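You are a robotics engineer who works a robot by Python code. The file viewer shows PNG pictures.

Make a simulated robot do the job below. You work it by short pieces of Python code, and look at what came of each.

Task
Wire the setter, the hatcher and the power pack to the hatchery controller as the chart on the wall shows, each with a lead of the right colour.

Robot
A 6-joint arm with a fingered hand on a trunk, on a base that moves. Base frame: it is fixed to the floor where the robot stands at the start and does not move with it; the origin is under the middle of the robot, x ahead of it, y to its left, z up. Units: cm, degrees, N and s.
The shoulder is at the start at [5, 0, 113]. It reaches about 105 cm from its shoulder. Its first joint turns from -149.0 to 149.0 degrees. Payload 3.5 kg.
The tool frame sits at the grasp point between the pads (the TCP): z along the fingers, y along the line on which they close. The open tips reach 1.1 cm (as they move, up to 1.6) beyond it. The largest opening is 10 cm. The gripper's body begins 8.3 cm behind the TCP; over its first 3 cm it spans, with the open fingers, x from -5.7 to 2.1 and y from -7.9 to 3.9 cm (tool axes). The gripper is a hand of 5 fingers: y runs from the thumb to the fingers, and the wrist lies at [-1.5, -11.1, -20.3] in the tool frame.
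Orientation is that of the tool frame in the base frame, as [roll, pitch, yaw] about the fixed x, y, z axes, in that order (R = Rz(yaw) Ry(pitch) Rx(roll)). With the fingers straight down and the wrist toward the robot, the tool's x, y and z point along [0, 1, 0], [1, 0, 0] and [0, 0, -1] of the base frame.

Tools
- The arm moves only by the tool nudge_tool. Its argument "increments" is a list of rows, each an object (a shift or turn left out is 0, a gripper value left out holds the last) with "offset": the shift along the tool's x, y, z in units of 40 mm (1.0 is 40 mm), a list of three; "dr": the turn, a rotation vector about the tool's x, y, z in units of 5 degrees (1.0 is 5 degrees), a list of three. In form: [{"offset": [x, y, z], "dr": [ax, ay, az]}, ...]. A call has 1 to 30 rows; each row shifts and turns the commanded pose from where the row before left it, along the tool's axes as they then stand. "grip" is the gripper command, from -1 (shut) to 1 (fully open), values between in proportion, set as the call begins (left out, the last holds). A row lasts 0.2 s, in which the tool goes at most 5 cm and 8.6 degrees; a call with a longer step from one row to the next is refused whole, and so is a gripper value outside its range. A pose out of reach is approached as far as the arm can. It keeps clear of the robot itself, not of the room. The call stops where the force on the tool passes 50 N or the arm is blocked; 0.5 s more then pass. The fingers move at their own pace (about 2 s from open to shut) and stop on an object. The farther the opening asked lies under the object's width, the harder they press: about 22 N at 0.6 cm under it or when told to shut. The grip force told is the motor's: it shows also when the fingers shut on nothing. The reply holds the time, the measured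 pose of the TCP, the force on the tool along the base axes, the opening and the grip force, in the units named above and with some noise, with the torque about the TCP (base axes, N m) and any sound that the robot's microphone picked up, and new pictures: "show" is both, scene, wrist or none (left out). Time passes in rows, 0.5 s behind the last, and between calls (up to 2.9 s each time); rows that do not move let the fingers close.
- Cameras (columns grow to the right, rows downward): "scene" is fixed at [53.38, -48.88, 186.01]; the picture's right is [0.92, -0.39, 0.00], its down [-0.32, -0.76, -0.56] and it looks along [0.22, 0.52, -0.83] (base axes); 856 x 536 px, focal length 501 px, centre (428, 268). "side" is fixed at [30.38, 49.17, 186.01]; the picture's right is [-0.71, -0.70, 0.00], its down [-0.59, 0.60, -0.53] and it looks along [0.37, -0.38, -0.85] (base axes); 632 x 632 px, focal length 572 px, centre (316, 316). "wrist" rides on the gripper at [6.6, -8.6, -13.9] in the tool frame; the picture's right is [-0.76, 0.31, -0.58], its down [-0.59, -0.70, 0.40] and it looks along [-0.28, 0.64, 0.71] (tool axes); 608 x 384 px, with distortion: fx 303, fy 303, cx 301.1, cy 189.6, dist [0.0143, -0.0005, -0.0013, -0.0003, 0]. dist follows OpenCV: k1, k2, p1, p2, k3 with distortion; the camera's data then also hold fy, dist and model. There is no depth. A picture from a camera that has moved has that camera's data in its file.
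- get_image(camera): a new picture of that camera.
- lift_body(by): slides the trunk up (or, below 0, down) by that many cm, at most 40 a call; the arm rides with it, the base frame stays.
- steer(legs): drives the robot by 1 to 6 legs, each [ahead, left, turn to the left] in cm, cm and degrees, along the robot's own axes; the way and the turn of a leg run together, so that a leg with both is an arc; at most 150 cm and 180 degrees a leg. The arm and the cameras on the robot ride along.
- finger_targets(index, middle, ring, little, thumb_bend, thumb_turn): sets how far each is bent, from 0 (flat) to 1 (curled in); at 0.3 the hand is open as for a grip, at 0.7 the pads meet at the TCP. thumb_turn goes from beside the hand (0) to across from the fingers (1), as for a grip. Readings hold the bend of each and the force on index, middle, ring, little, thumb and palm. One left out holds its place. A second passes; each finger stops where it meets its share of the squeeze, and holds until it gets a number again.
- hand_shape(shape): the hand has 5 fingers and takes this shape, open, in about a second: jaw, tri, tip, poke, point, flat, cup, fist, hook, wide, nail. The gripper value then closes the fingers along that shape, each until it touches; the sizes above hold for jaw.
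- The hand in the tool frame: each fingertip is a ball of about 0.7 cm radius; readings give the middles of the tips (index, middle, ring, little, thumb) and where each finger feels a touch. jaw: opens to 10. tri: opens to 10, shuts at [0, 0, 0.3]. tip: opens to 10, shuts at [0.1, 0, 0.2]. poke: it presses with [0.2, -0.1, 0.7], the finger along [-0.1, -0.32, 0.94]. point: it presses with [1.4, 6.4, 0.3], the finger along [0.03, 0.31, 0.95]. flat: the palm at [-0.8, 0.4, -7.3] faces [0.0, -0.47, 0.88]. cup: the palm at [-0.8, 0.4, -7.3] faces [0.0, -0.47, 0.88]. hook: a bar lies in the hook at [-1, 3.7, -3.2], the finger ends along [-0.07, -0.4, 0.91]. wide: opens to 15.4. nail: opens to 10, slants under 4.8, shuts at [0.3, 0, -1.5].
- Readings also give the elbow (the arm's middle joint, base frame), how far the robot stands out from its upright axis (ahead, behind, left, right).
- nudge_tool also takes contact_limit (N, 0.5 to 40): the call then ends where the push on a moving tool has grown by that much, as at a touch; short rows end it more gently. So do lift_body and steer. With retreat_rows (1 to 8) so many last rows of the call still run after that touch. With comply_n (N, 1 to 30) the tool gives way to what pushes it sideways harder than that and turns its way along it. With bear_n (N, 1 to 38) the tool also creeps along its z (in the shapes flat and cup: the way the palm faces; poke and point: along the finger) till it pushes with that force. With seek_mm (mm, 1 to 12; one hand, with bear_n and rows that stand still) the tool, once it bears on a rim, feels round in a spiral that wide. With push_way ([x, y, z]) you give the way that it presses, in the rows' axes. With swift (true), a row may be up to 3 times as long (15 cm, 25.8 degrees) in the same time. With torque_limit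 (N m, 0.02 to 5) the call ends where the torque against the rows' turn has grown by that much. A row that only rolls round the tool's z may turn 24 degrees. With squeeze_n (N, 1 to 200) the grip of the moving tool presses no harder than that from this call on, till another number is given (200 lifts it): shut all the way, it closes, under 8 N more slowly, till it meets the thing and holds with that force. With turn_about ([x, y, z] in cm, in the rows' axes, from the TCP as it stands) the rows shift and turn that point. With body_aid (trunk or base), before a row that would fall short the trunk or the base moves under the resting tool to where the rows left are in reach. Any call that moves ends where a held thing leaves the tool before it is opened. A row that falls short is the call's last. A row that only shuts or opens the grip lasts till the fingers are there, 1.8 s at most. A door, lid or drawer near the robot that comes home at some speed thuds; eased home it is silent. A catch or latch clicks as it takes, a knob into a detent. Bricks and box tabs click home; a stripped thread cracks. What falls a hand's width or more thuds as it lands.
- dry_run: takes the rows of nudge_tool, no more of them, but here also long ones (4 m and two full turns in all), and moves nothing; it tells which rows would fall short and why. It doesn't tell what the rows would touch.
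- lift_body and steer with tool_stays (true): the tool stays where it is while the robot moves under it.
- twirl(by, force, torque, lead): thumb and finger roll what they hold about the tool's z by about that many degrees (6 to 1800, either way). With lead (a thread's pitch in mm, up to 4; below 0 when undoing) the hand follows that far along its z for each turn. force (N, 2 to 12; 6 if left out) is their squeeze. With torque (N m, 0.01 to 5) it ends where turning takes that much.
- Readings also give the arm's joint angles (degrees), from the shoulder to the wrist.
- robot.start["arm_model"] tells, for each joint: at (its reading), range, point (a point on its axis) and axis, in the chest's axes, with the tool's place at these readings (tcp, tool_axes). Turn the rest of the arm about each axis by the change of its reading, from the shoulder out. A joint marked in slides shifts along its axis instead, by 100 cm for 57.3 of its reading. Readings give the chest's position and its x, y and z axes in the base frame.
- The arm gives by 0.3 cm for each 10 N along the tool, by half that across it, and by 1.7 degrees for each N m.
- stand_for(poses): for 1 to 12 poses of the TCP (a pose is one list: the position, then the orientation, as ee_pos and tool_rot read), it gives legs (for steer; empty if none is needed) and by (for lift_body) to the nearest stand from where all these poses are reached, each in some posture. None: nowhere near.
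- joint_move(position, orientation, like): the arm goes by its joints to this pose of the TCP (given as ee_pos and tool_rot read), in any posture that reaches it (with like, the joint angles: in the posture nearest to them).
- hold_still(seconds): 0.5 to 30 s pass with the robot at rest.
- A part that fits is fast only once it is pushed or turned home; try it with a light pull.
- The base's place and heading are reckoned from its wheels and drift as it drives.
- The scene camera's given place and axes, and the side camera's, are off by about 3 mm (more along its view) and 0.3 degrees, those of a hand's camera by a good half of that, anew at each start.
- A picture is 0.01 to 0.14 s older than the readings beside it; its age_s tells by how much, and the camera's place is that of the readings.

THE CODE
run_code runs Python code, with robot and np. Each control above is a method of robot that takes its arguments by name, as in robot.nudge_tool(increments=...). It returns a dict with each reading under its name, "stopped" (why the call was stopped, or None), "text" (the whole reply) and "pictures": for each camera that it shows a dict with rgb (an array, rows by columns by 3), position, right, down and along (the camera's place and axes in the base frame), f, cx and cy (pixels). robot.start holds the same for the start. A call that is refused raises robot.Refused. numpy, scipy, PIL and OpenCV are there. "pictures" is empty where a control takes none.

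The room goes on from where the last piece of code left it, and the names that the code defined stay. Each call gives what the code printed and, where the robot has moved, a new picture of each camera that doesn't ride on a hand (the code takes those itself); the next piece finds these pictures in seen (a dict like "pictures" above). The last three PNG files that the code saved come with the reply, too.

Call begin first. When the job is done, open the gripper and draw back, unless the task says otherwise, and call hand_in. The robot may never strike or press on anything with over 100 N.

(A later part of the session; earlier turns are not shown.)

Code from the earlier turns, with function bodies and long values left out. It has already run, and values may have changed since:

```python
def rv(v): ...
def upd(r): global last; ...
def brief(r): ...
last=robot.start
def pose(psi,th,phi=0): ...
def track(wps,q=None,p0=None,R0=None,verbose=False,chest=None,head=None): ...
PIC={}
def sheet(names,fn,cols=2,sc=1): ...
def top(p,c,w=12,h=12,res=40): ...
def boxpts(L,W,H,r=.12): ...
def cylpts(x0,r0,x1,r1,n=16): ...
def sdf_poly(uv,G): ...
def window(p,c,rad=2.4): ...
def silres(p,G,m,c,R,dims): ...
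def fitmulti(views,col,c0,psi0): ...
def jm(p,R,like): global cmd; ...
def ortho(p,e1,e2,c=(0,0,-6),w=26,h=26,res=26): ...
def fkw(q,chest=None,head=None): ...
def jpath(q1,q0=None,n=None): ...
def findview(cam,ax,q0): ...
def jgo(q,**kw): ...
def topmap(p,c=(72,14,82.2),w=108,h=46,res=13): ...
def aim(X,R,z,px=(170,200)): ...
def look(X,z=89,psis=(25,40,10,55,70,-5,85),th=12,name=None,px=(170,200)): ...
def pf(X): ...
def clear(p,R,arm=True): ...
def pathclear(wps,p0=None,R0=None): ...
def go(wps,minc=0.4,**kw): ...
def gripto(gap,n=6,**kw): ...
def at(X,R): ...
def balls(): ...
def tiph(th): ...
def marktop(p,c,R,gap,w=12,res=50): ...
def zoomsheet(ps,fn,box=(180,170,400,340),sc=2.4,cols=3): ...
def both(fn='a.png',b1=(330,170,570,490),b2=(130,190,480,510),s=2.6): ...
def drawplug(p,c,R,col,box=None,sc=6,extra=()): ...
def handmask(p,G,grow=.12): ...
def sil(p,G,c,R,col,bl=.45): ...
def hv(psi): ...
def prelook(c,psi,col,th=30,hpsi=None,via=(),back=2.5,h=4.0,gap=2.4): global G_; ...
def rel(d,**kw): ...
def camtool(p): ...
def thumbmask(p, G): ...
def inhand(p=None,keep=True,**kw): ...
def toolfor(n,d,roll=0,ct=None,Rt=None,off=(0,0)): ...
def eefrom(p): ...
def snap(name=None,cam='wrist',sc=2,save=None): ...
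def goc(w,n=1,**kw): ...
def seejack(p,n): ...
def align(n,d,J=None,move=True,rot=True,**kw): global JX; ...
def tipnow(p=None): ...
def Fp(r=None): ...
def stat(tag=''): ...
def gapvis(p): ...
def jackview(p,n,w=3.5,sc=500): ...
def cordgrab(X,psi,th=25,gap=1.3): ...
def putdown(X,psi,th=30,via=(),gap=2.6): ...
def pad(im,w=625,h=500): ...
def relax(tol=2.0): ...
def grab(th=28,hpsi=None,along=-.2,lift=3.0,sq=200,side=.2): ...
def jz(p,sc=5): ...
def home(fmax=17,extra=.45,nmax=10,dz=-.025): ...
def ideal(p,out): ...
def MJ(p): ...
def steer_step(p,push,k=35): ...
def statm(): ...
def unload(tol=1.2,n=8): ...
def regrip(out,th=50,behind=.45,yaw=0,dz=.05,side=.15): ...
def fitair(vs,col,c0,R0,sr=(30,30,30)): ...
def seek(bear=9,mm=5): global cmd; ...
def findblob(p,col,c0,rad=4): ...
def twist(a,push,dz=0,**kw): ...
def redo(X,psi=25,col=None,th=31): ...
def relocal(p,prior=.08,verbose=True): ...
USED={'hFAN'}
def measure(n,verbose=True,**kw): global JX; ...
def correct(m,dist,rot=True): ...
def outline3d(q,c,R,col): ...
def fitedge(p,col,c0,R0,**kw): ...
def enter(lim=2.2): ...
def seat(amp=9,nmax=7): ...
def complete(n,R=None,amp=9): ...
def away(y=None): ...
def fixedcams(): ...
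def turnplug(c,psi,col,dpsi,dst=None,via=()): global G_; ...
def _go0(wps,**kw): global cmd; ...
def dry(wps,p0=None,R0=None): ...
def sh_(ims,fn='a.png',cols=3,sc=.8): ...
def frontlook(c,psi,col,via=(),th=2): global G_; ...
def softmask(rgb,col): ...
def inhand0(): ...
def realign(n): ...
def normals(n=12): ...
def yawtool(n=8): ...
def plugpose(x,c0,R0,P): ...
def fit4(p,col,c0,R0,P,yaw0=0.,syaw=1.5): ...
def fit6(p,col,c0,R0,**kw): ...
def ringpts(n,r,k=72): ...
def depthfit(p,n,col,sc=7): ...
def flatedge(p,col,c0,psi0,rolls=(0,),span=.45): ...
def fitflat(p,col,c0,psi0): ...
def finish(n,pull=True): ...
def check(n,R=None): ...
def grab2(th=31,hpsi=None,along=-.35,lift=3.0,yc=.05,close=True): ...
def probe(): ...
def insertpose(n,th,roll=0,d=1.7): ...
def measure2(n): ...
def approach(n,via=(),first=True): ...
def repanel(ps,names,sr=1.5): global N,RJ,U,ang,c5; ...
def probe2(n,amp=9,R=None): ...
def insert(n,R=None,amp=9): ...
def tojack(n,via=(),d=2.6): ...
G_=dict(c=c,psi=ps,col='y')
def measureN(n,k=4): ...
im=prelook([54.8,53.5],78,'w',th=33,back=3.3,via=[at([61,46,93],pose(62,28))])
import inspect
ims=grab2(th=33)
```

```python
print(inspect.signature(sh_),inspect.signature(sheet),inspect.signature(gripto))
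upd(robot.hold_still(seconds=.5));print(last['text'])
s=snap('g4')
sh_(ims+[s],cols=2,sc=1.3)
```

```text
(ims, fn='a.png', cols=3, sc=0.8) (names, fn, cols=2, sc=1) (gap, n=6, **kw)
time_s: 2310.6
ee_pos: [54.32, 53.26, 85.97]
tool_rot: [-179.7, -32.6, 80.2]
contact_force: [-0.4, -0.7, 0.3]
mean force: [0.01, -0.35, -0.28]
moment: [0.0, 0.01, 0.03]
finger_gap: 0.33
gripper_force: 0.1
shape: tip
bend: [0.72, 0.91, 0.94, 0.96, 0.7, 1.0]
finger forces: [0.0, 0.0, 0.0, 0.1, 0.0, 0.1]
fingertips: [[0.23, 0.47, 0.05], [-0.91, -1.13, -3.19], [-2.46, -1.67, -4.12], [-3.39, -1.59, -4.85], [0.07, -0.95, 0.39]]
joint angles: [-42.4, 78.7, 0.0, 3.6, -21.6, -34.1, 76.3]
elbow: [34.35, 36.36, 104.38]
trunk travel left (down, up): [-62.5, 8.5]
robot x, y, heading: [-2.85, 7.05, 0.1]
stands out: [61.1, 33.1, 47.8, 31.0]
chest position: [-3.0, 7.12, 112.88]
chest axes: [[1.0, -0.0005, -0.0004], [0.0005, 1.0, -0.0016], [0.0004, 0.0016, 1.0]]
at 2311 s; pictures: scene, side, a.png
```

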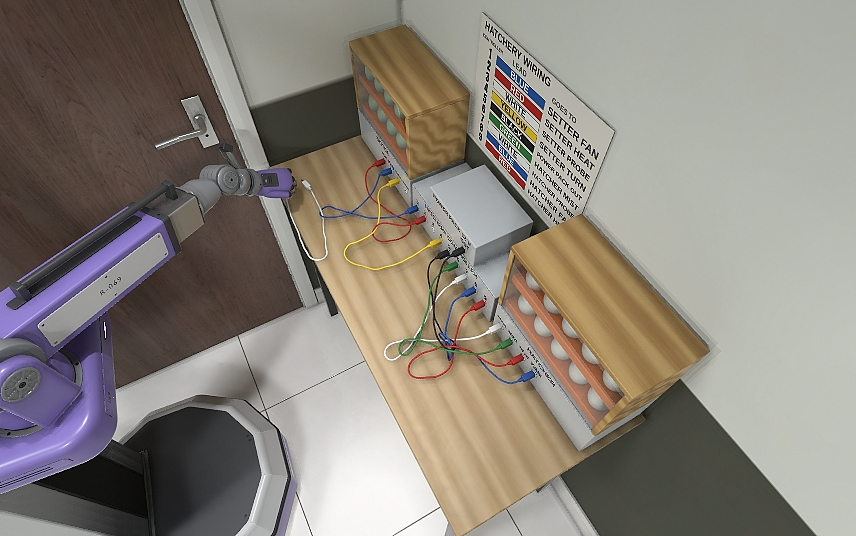

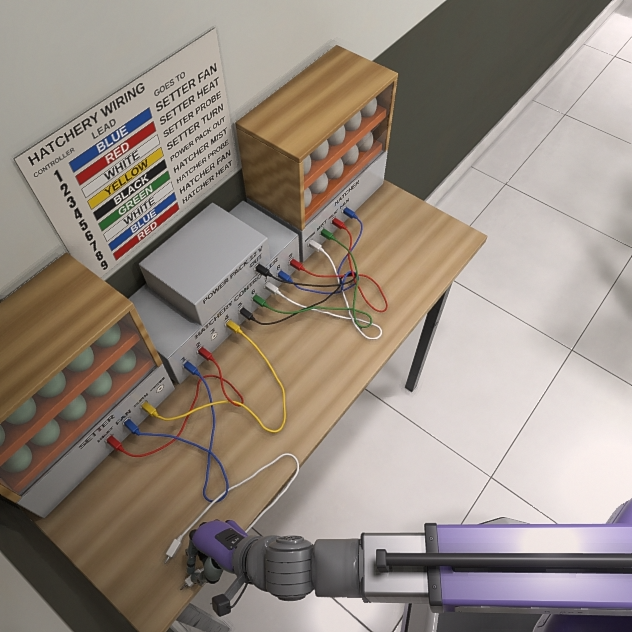

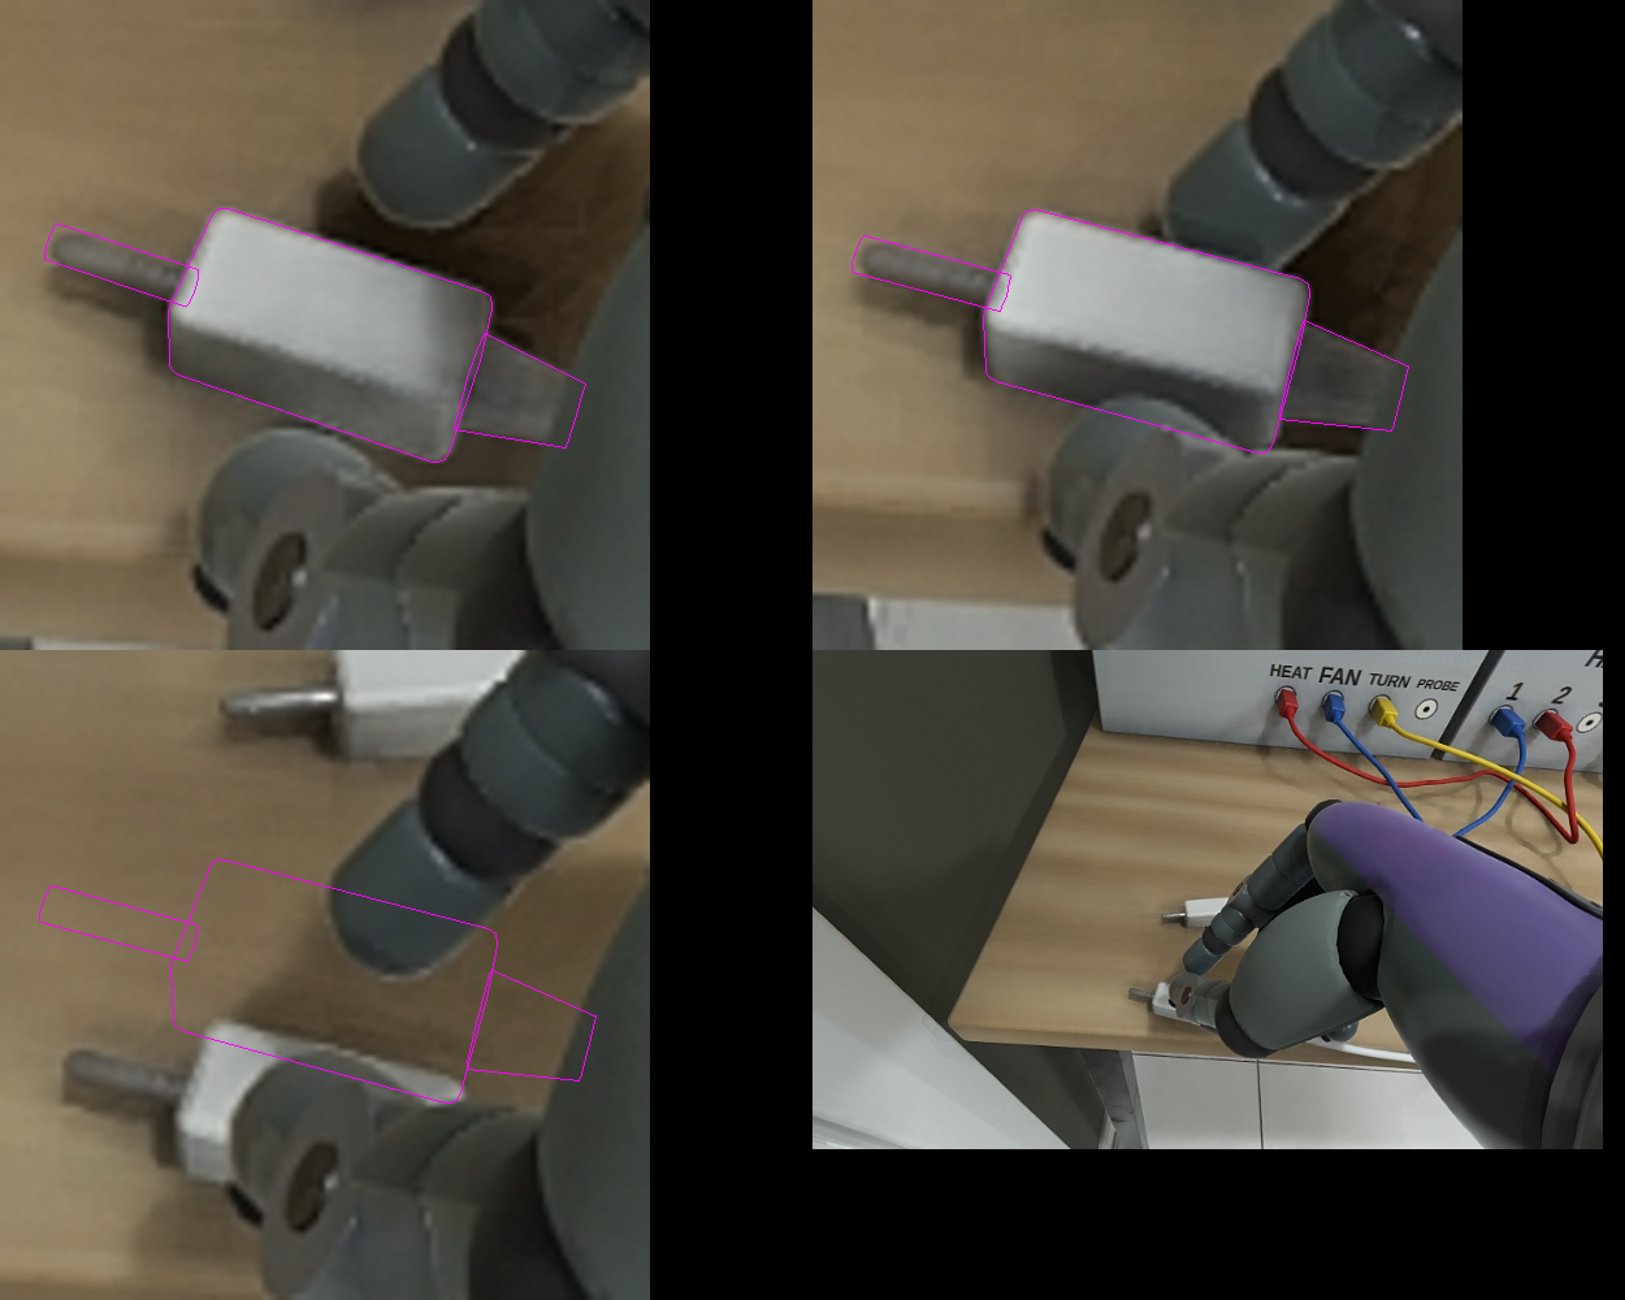

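```python
im=prelook([54.65,53.67],80,'w',th=33,back=3)
sh_([im,snap('x')],cols=2,sc=1.2)
```

```text
plug [54.12 53.95 82.68] 84.5 err 0.0151 gap 2.27 [0.02, 1.88, 0.38] [0.09, -1.96, 0.38]
at 2312 s; pictures: scene, side, a.png
```

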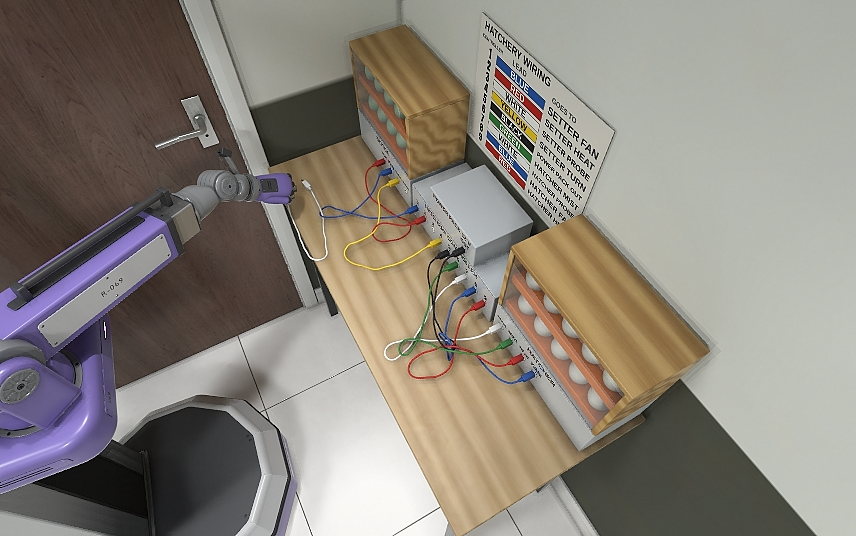

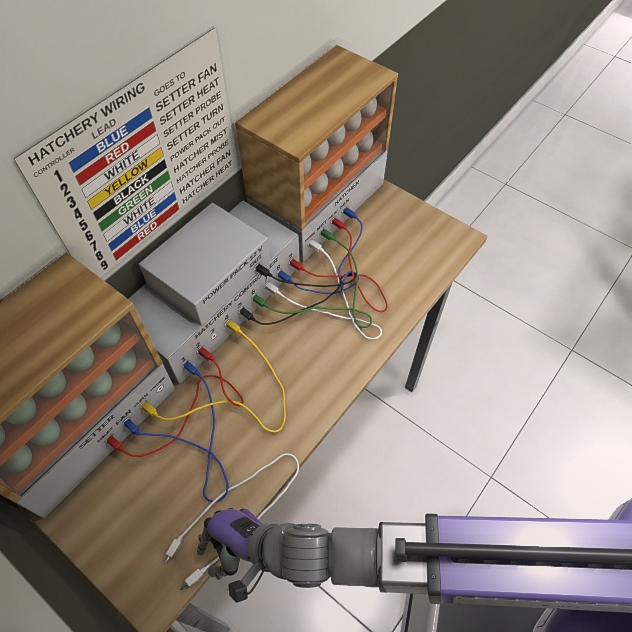

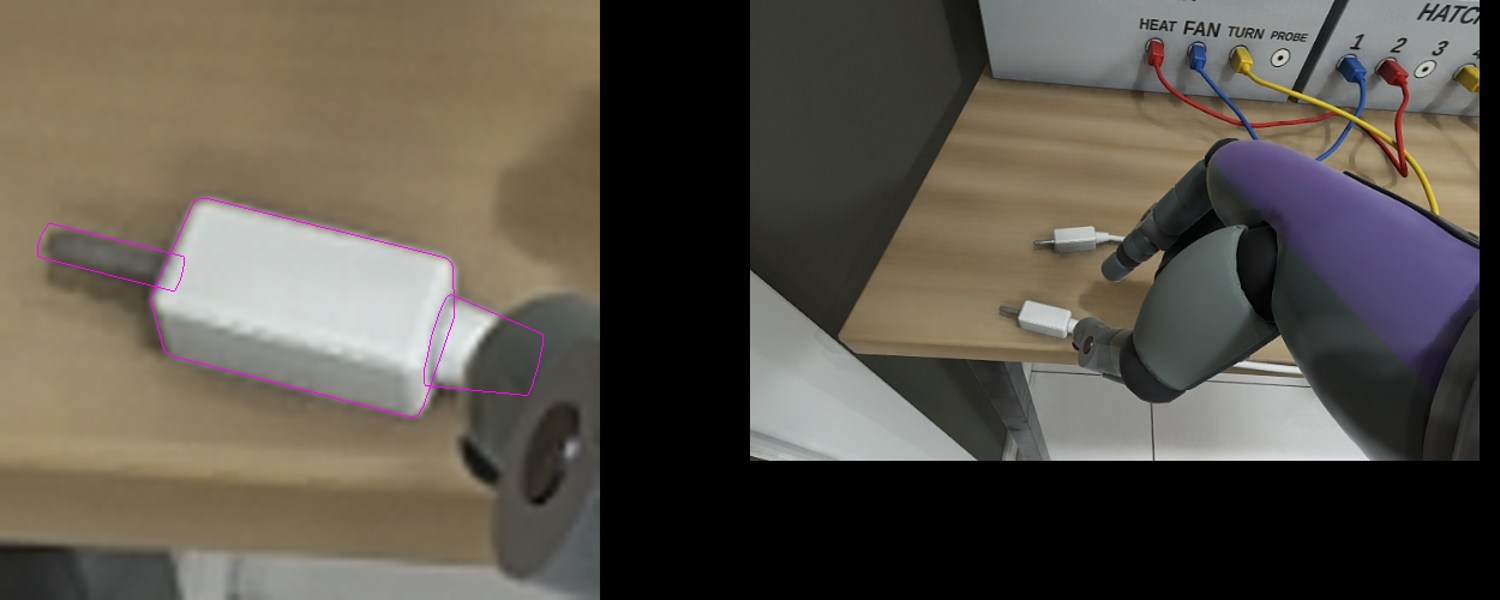

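```python
ims=grab2(th=33,close=False)
for i in range(3):
    ff=last['finger forces']
    if ff[0]+ff[4]<1.0: break
    rel([0,0,.07],step=.1);upd(robot.hold_still(seconds=.5));print(balls()[:,2],last['finger forces'],last['mean force'],last.get('touch'))
print(last['fingertips'])
p=snap('g1')
sh_([drawplug(p,G_['c'],rv([0,0,G_['psi']]),'w'),p],cols=2,sc=1.2)
```

```text
centring -0.07984762888031555 -0.0928731102352272 psi 84.0 -6.5
down [82.75 82.79] [2.5, 0.0, 0.1, 0.0, 0.1, 0.1] [-0.45, -0.12, 2.23] [[-0.52, 2.28, 1.08], None, None, None, None]
[82.76 82.8 ] [3.3, 0.0, 0.0, 0.0, 0.0, 0.0] [-0.4, -0.4, 3.57] [[-0.49, 2.35, 1.0], None, None, None, None]
[82.85 82.89] [0.7, 0.1, 0.0, 0.1, 0.1, 0.0] [-0.23, 0.01, 0.63] [[-0.62, 2.38, 0.99], None, None, None, None]
[[0.02, 1.88, 0.38], [-0.89, -1.17, -3.22], [-2.46, -1.67, -4.12], [-3.39, -1.59, -4.85], [0.09, -1.96, 0.38]]
at 2325 s; pictures: scene, side, a.png
```

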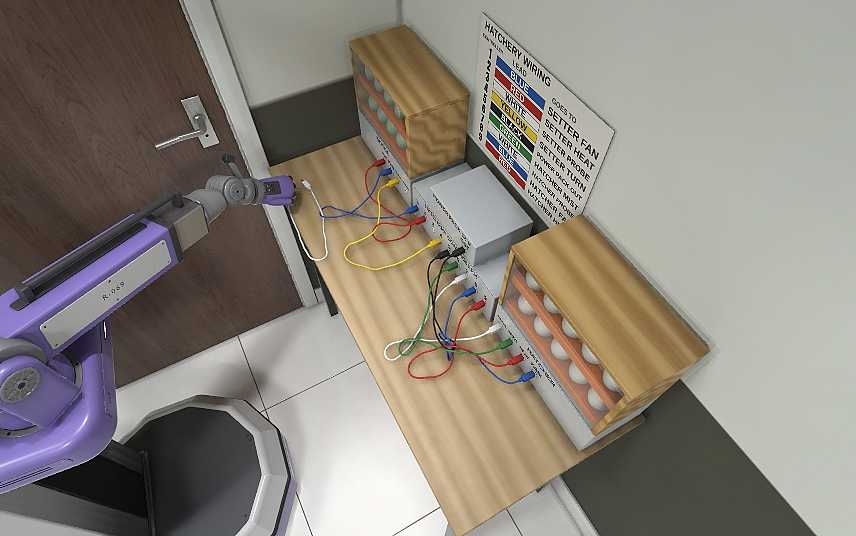

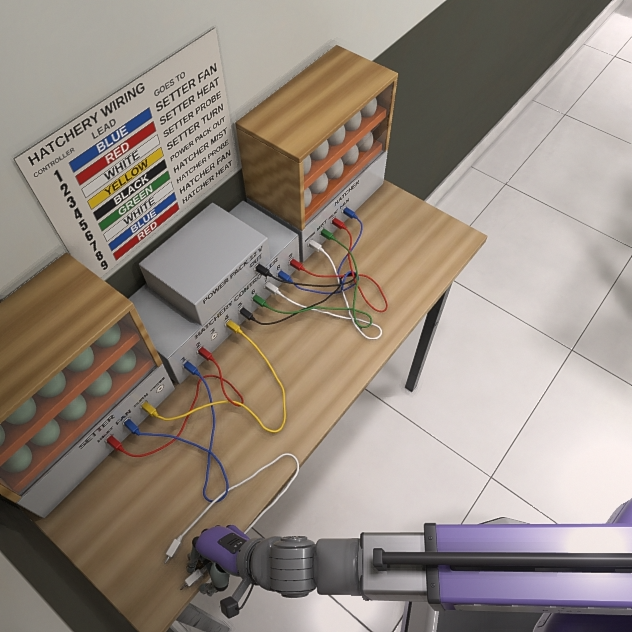

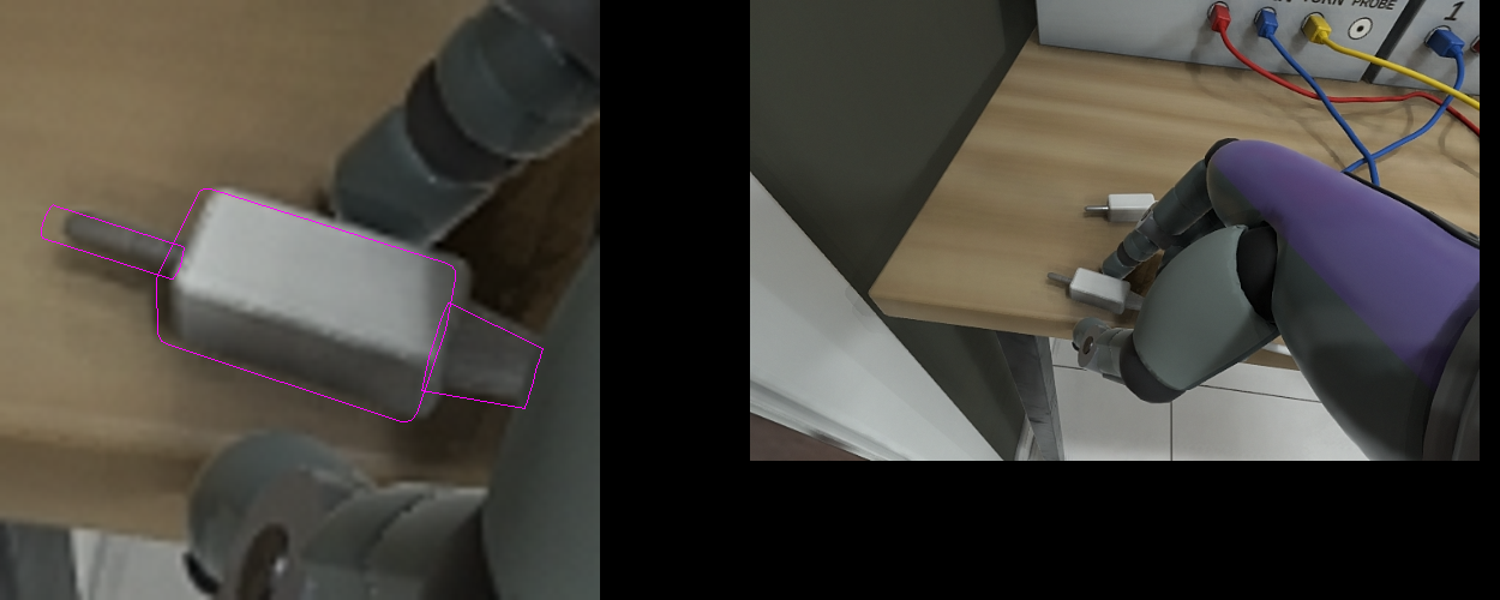

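```python
o=flatedge(p,'w',G_['c'],G_['psi'],span=.36)[0];print(o[2]-G_['c'],o[3],o[0]);G_.update(c=o[2],psi=o[3])
i1=drawplug(p,G_['c'],rv([0,0,G_['psi']]),'w')
r=gripto(0,n=8,squeeze_n=200);brief(r)
upd(robot.hold_still(seconds=.6));print(last['finger_gap'],last['gripper_force'],last['finger forces'],last['fingertips'],last.get('touch'))
s2=snap('g2');inhand0();i2=drawplug(camtool(s2),G_['ct'],G_['Rt'],'w')
sh_([i1,i2],cols=2,sc=1.2)
```

```text
[ 0.06 -0.14  0.  ] 84.90028077368503 -6.086372835235283
t 2328.1 pos [53.7, 53.4, 82.96] rot [-179.6, -32.9, 84.2] F [-5.8, 0.7, -0.5] gap 1.9 gf 22.1 ff [13.7, 0.0, 0.0, 0.0, 19.1, 0.0] q [-41.7, 75.6, 0.0, 3.7, -17.1, -29.6, 70.0]   
1.9 22.1 [13.7, 0.0, 0.0, 0.0, 19.2, 0.0] [[0.32, 1.37, 0.3], [-0.87, -1.54, -4.89], [-2.27, -1.83, -5.47], [-3.26, -1.71, -6.17], [-0.03, -0.83, 0.18]] [[0.27, 1.05, 0.35], None, None, None, [0.01, -0.47, 0.37]]
in hand [0.27 0.13 0.64] [ 0.3  -0.13  0.    0.    0.    6.56] -6.548495101352801
at 2329 s; pictures: scene, side, a.png
```

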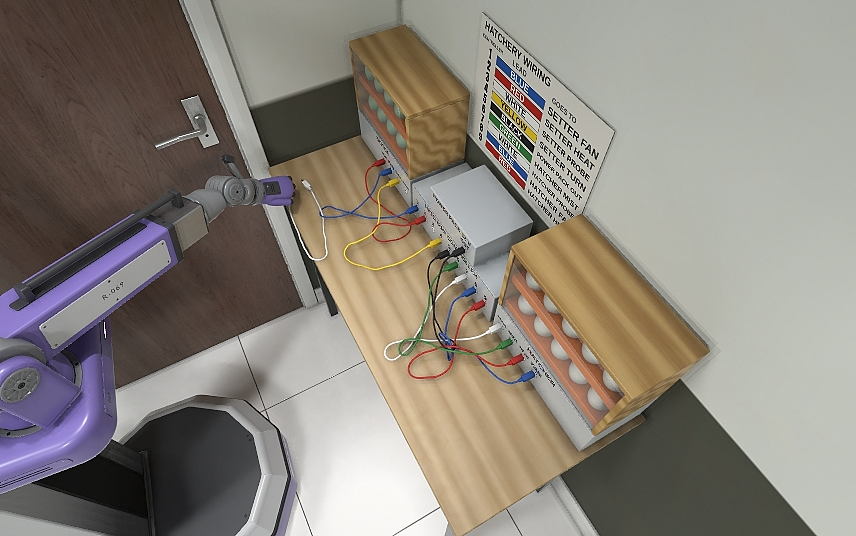

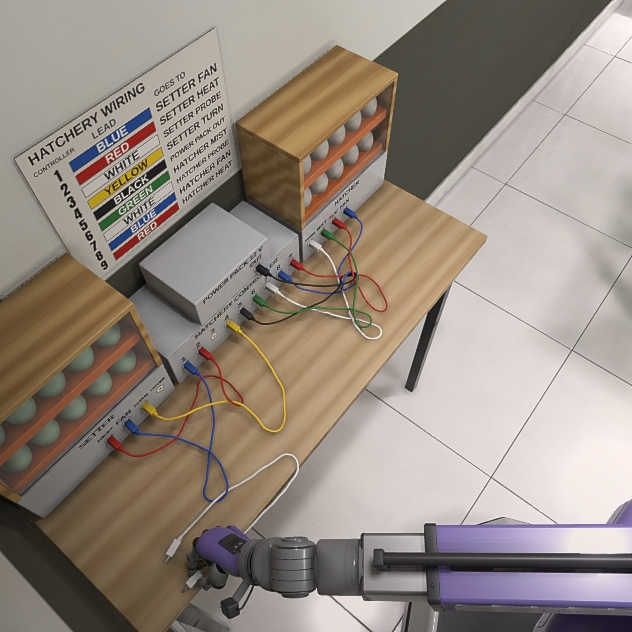

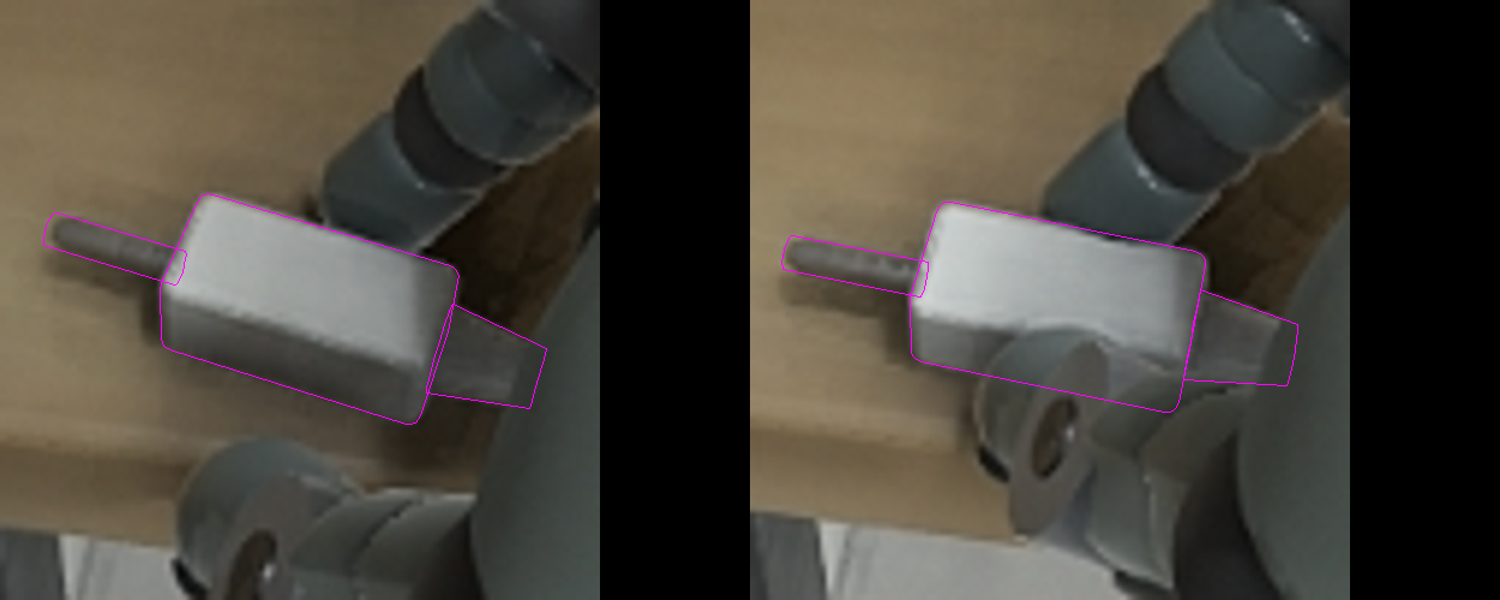

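```python
r=rel([0,0,3],step=.5);upd(robot.hold_still(seconds=.6));print('lifted',last['finger_gap'],last['gripper_force'],last['finger forces'],last['mean force'],last['fingertips'][0],last['fingertips'][4])
s3=snap('g3');i3=drawplug(camtool(s3),G_['ct'],G_['Rt'],'w')
sh_([i3,s3],cols=2,sc=1.2)
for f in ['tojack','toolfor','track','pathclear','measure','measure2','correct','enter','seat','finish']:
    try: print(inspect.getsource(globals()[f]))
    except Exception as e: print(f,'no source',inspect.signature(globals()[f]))
```

```text
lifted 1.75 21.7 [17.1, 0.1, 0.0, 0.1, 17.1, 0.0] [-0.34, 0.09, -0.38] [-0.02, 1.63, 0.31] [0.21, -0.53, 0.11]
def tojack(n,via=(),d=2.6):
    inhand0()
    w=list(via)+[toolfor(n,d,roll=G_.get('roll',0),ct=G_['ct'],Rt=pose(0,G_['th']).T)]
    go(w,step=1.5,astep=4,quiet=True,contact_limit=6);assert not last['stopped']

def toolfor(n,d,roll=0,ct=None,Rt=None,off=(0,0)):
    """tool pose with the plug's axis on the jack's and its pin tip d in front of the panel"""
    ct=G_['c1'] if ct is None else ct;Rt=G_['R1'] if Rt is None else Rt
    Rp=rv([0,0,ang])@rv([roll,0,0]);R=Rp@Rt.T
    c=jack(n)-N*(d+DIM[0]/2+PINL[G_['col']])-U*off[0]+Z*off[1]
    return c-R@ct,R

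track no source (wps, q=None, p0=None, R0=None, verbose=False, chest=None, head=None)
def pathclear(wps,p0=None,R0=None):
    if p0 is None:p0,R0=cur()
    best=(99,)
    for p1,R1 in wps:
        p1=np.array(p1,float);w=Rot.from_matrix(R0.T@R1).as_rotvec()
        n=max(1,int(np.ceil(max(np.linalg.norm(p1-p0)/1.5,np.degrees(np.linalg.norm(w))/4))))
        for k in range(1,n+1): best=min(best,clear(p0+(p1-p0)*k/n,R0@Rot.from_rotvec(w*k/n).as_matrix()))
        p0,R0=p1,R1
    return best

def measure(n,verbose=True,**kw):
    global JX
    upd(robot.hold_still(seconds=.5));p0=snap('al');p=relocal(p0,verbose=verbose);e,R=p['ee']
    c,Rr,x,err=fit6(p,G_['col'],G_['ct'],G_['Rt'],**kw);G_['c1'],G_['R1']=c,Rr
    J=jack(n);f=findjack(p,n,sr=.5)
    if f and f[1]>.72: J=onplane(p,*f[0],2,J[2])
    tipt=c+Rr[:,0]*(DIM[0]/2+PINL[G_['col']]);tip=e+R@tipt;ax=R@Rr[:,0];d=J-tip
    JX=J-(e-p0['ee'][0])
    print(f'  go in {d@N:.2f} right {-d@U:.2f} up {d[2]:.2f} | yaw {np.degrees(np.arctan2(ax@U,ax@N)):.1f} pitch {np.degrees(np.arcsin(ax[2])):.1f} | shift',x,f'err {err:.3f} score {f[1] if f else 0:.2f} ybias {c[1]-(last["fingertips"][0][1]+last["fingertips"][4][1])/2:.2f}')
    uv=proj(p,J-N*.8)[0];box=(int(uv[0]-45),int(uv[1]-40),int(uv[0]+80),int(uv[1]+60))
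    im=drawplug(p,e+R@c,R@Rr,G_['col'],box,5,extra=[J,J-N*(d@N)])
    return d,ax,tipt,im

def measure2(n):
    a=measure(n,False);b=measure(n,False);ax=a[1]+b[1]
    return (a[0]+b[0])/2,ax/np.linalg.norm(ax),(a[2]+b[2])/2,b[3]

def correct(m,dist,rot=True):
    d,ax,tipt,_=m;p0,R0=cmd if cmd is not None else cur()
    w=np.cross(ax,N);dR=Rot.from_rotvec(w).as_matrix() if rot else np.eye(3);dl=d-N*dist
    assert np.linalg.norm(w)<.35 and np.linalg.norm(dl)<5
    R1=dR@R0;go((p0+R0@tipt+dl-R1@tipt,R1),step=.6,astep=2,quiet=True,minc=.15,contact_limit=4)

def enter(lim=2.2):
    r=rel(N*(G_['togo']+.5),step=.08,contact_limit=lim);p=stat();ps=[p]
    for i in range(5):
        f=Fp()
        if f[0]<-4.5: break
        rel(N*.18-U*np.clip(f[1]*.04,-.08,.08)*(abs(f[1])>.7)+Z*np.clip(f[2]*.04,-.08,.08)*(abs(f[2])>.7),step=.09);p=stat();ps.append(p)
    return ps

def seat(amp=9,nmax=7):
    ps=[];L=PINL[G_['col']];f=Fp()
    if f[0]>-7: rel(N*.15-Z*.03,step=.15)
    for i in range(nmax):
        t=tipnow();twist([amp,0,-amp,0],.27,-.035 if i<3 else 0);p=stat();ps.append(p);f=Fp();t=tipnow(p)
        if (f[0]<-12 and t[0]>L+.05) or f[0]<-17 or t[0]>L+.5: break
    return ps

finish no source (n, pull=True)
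at 2331 s; pictures: scene, side, a.png
```

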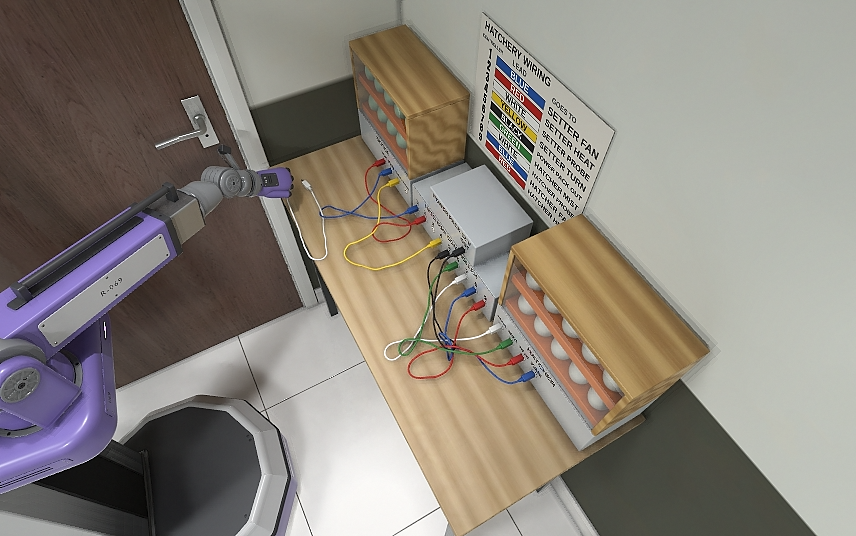

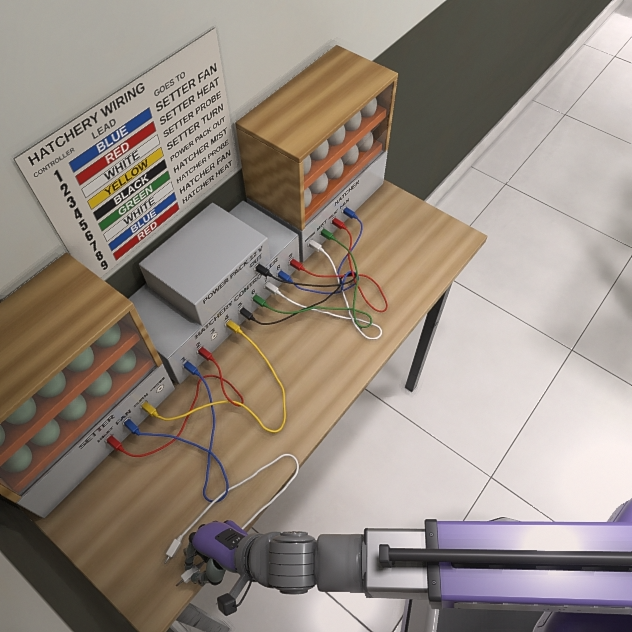

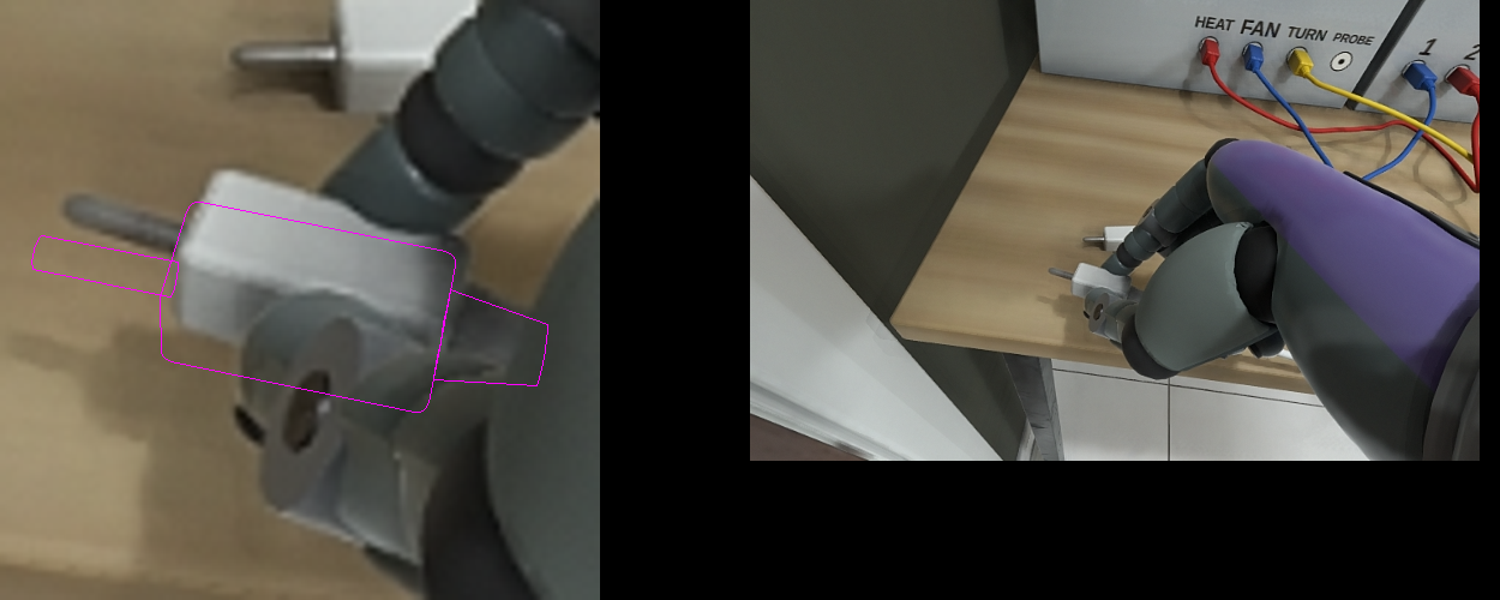

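```python
c,Rr,x,err=fit6(s3,'w',G_['ct'],G_['Rt']);print(c,x,err,G_.get('yaw0'))
sh_([drawplug(camtool(s3),c,Rr,'w'),drawplug(camtool(s3),c,Rr@rv([10,0,0]),'w')],cols=2,sc=1.2)
```

```text
[0.24 0.45 0.58] [-0.13 -0.3  -2.15  5.05] -6.520146325415562 None
at 2331 s; pictures: a.png
```

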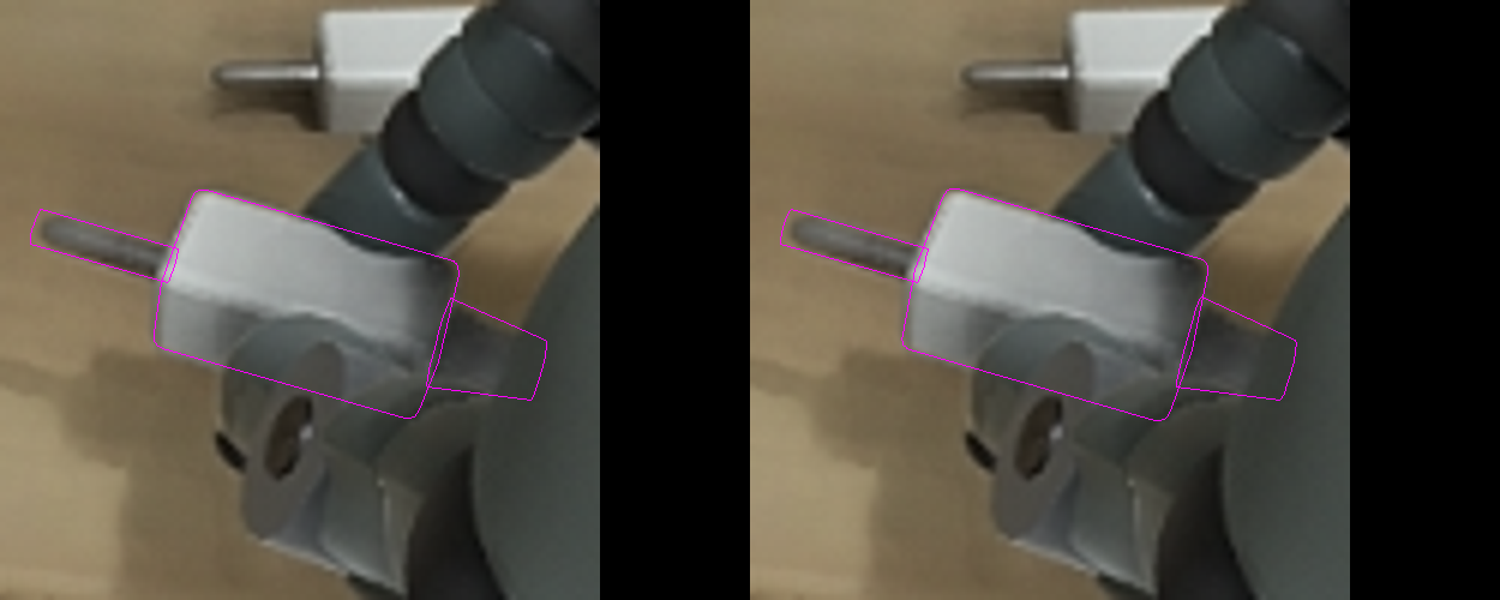

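```python
G_['roll']=4
cfit,Rfit=c.copy(),Rr.copy()
via=[at([62,46,92],pose(70,33)), at([70,33,94],pose(40,33)), at([76,23,90],pose(10,33)), toolfor('c3',2.6,roll=4,ct=cfit,Rt=pose(0,33).T,off=(0,1.5))]
wps=via+[toolfor('c3',2.6,roll=4,ct=cfit,Rt=pose(0,33).T)]
print(track(wps));print(pathclear(wps))
print(dry(wps))
```

```text
(np.float64(10.2), np.float64(3.9), array([-20.68,  82.59,   0.  ,  12.04, -43.91, -68.26, 128.78]))
(3.56, 'handle', 17)
every row is in reach
fingertips at the last pose, as now bent (base frame): [[79.6, 21.2, 86.7], [75.8, 23.7, 90.9], [74.2, 23.9, 90.6], [73.1, 23.6, 90.7], [79.4, 23.3, 87.1]]
at 2331 s; pictures: scene, side
```

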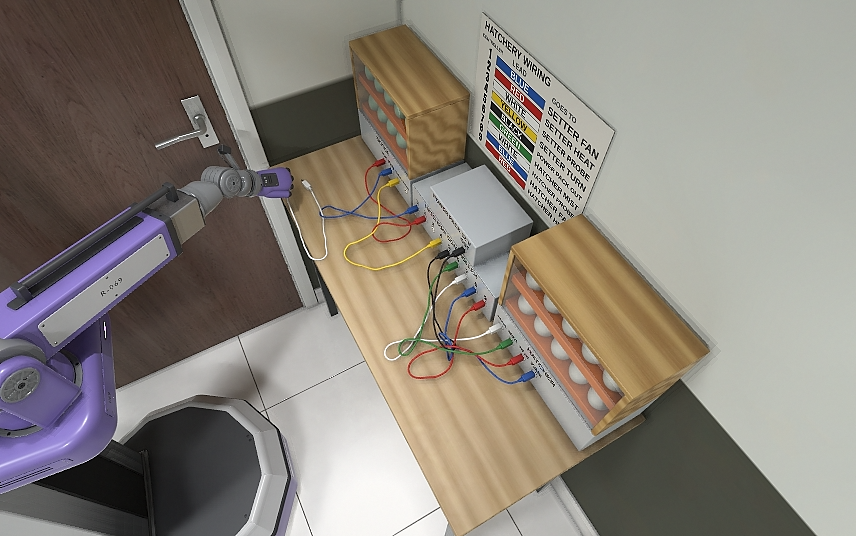

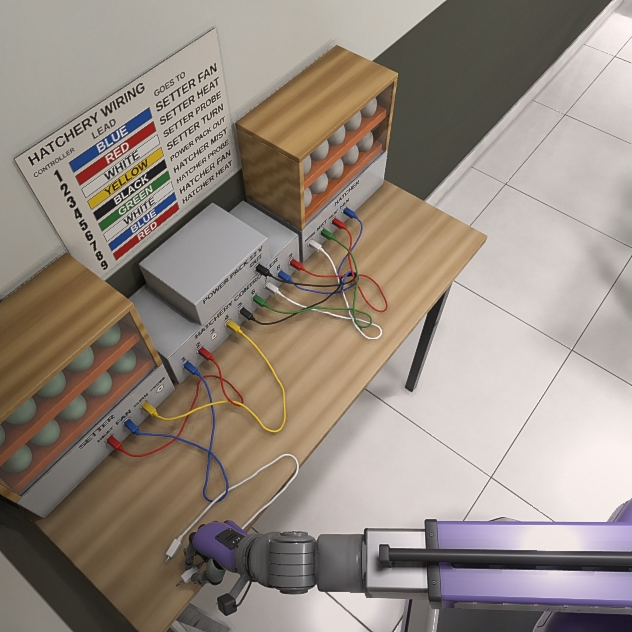

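```python
go(via,step=1.5,astep=4,quiet=True,contact_limit=6);print(last['stopped'])
upd(robot.hold_still(seconds=.6));print(last['finger_gap'],last['gripper_force'],last['finger forces'],last['mean force'],last['fingertips'][0],last['fingertips'][4])
G_['ct'],G_['Rt']=cfit,Rfit
m=measure('c3',False)
sh_([m[3],PIC['al']],cols=2,sc=1.2)
```

```text
None
1.75 22.3 [15.5, 0.0, 0.0, 0.1, 15.6, 0.0] [-0.23, 0.16, -0.14] [0.1, 1.34, 0.25] [-0.03, -0.75, 0.08]
  go in 2.72 right 0.58 up -1.83 | yaw 4.7 pitch 4.7 | shift [ 0.01  0.27  0.37 -0.8 ] err -7.556 score 0.89 ybias -0.11
at 2351 s; pictures: scene, side, a.png
```

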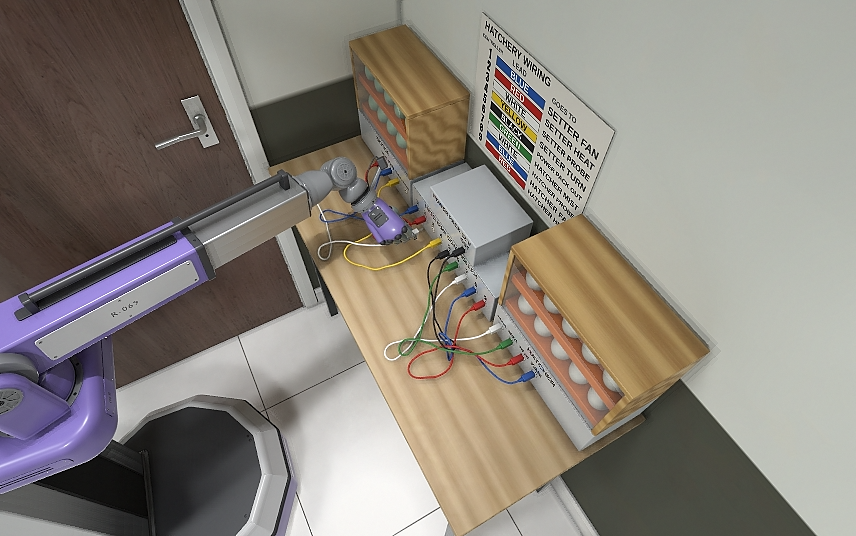

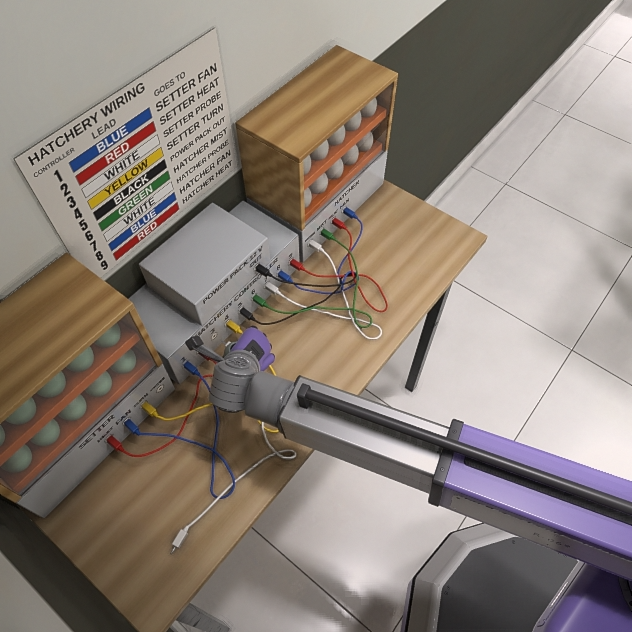

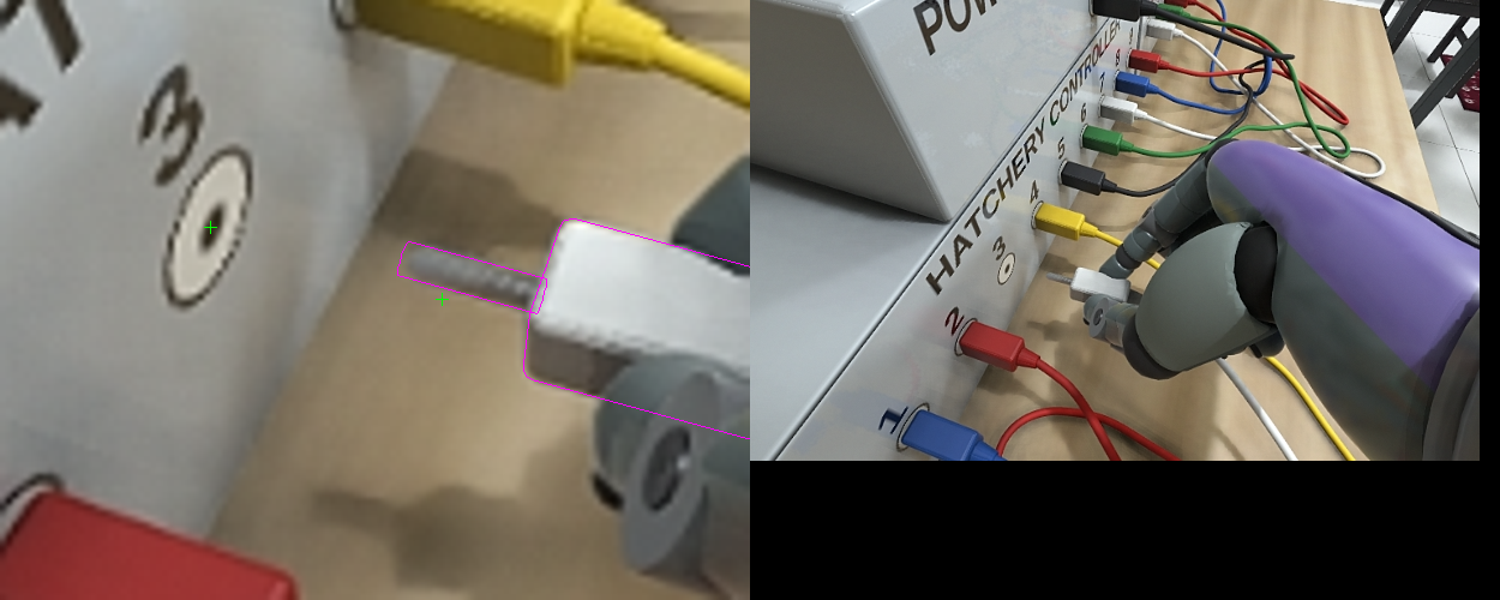

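```python
G_['ct'],G_['Rt']=G_['c1'].copy(),G_['R1'].copy()
ims=approach('c3',first=False)
print(last['fingertips'][0],last['fingertips'][4],last['finger forces'])
sh_(ims,cols=2,sc=1.2)
```

```text
go in 2.72 right 0.59 up -1.82 | yaw 4.7 pitch 4.8 | shift [-0.01  0.    0.01  0.04] err -7.472 score 0.89 ybias -0.11
  go in 1.58 right -0.02 up 0.09 | yaw 0.7 pitch 0.7 | shift [-0.03 -0.01  0.6   0.66] err -6.606 score 0.82 ybias -0.10
  go in 0.73 right -0.08 up -0.03 | yaw 0.5 pitch 1.3 | shift [-0.02 -0.01  1.14  1.88] err -6.563 score 0.73 ybias -0.11
  go in 0.73 right -0.08 up -0.03 | yaw 0.5 pitch 1.2 | shift [-0.02 -0.01  1.17  1.87] err -6.931 score 0.73 ybias -0.11
[0.1, 1.34, 0.25] [-0.03, -0.75, 0.08] [15.5, 0.0, 0.1, 0.0, 15.5, 0.0]
at 2355 s; pictures: scene, side, a.png
```

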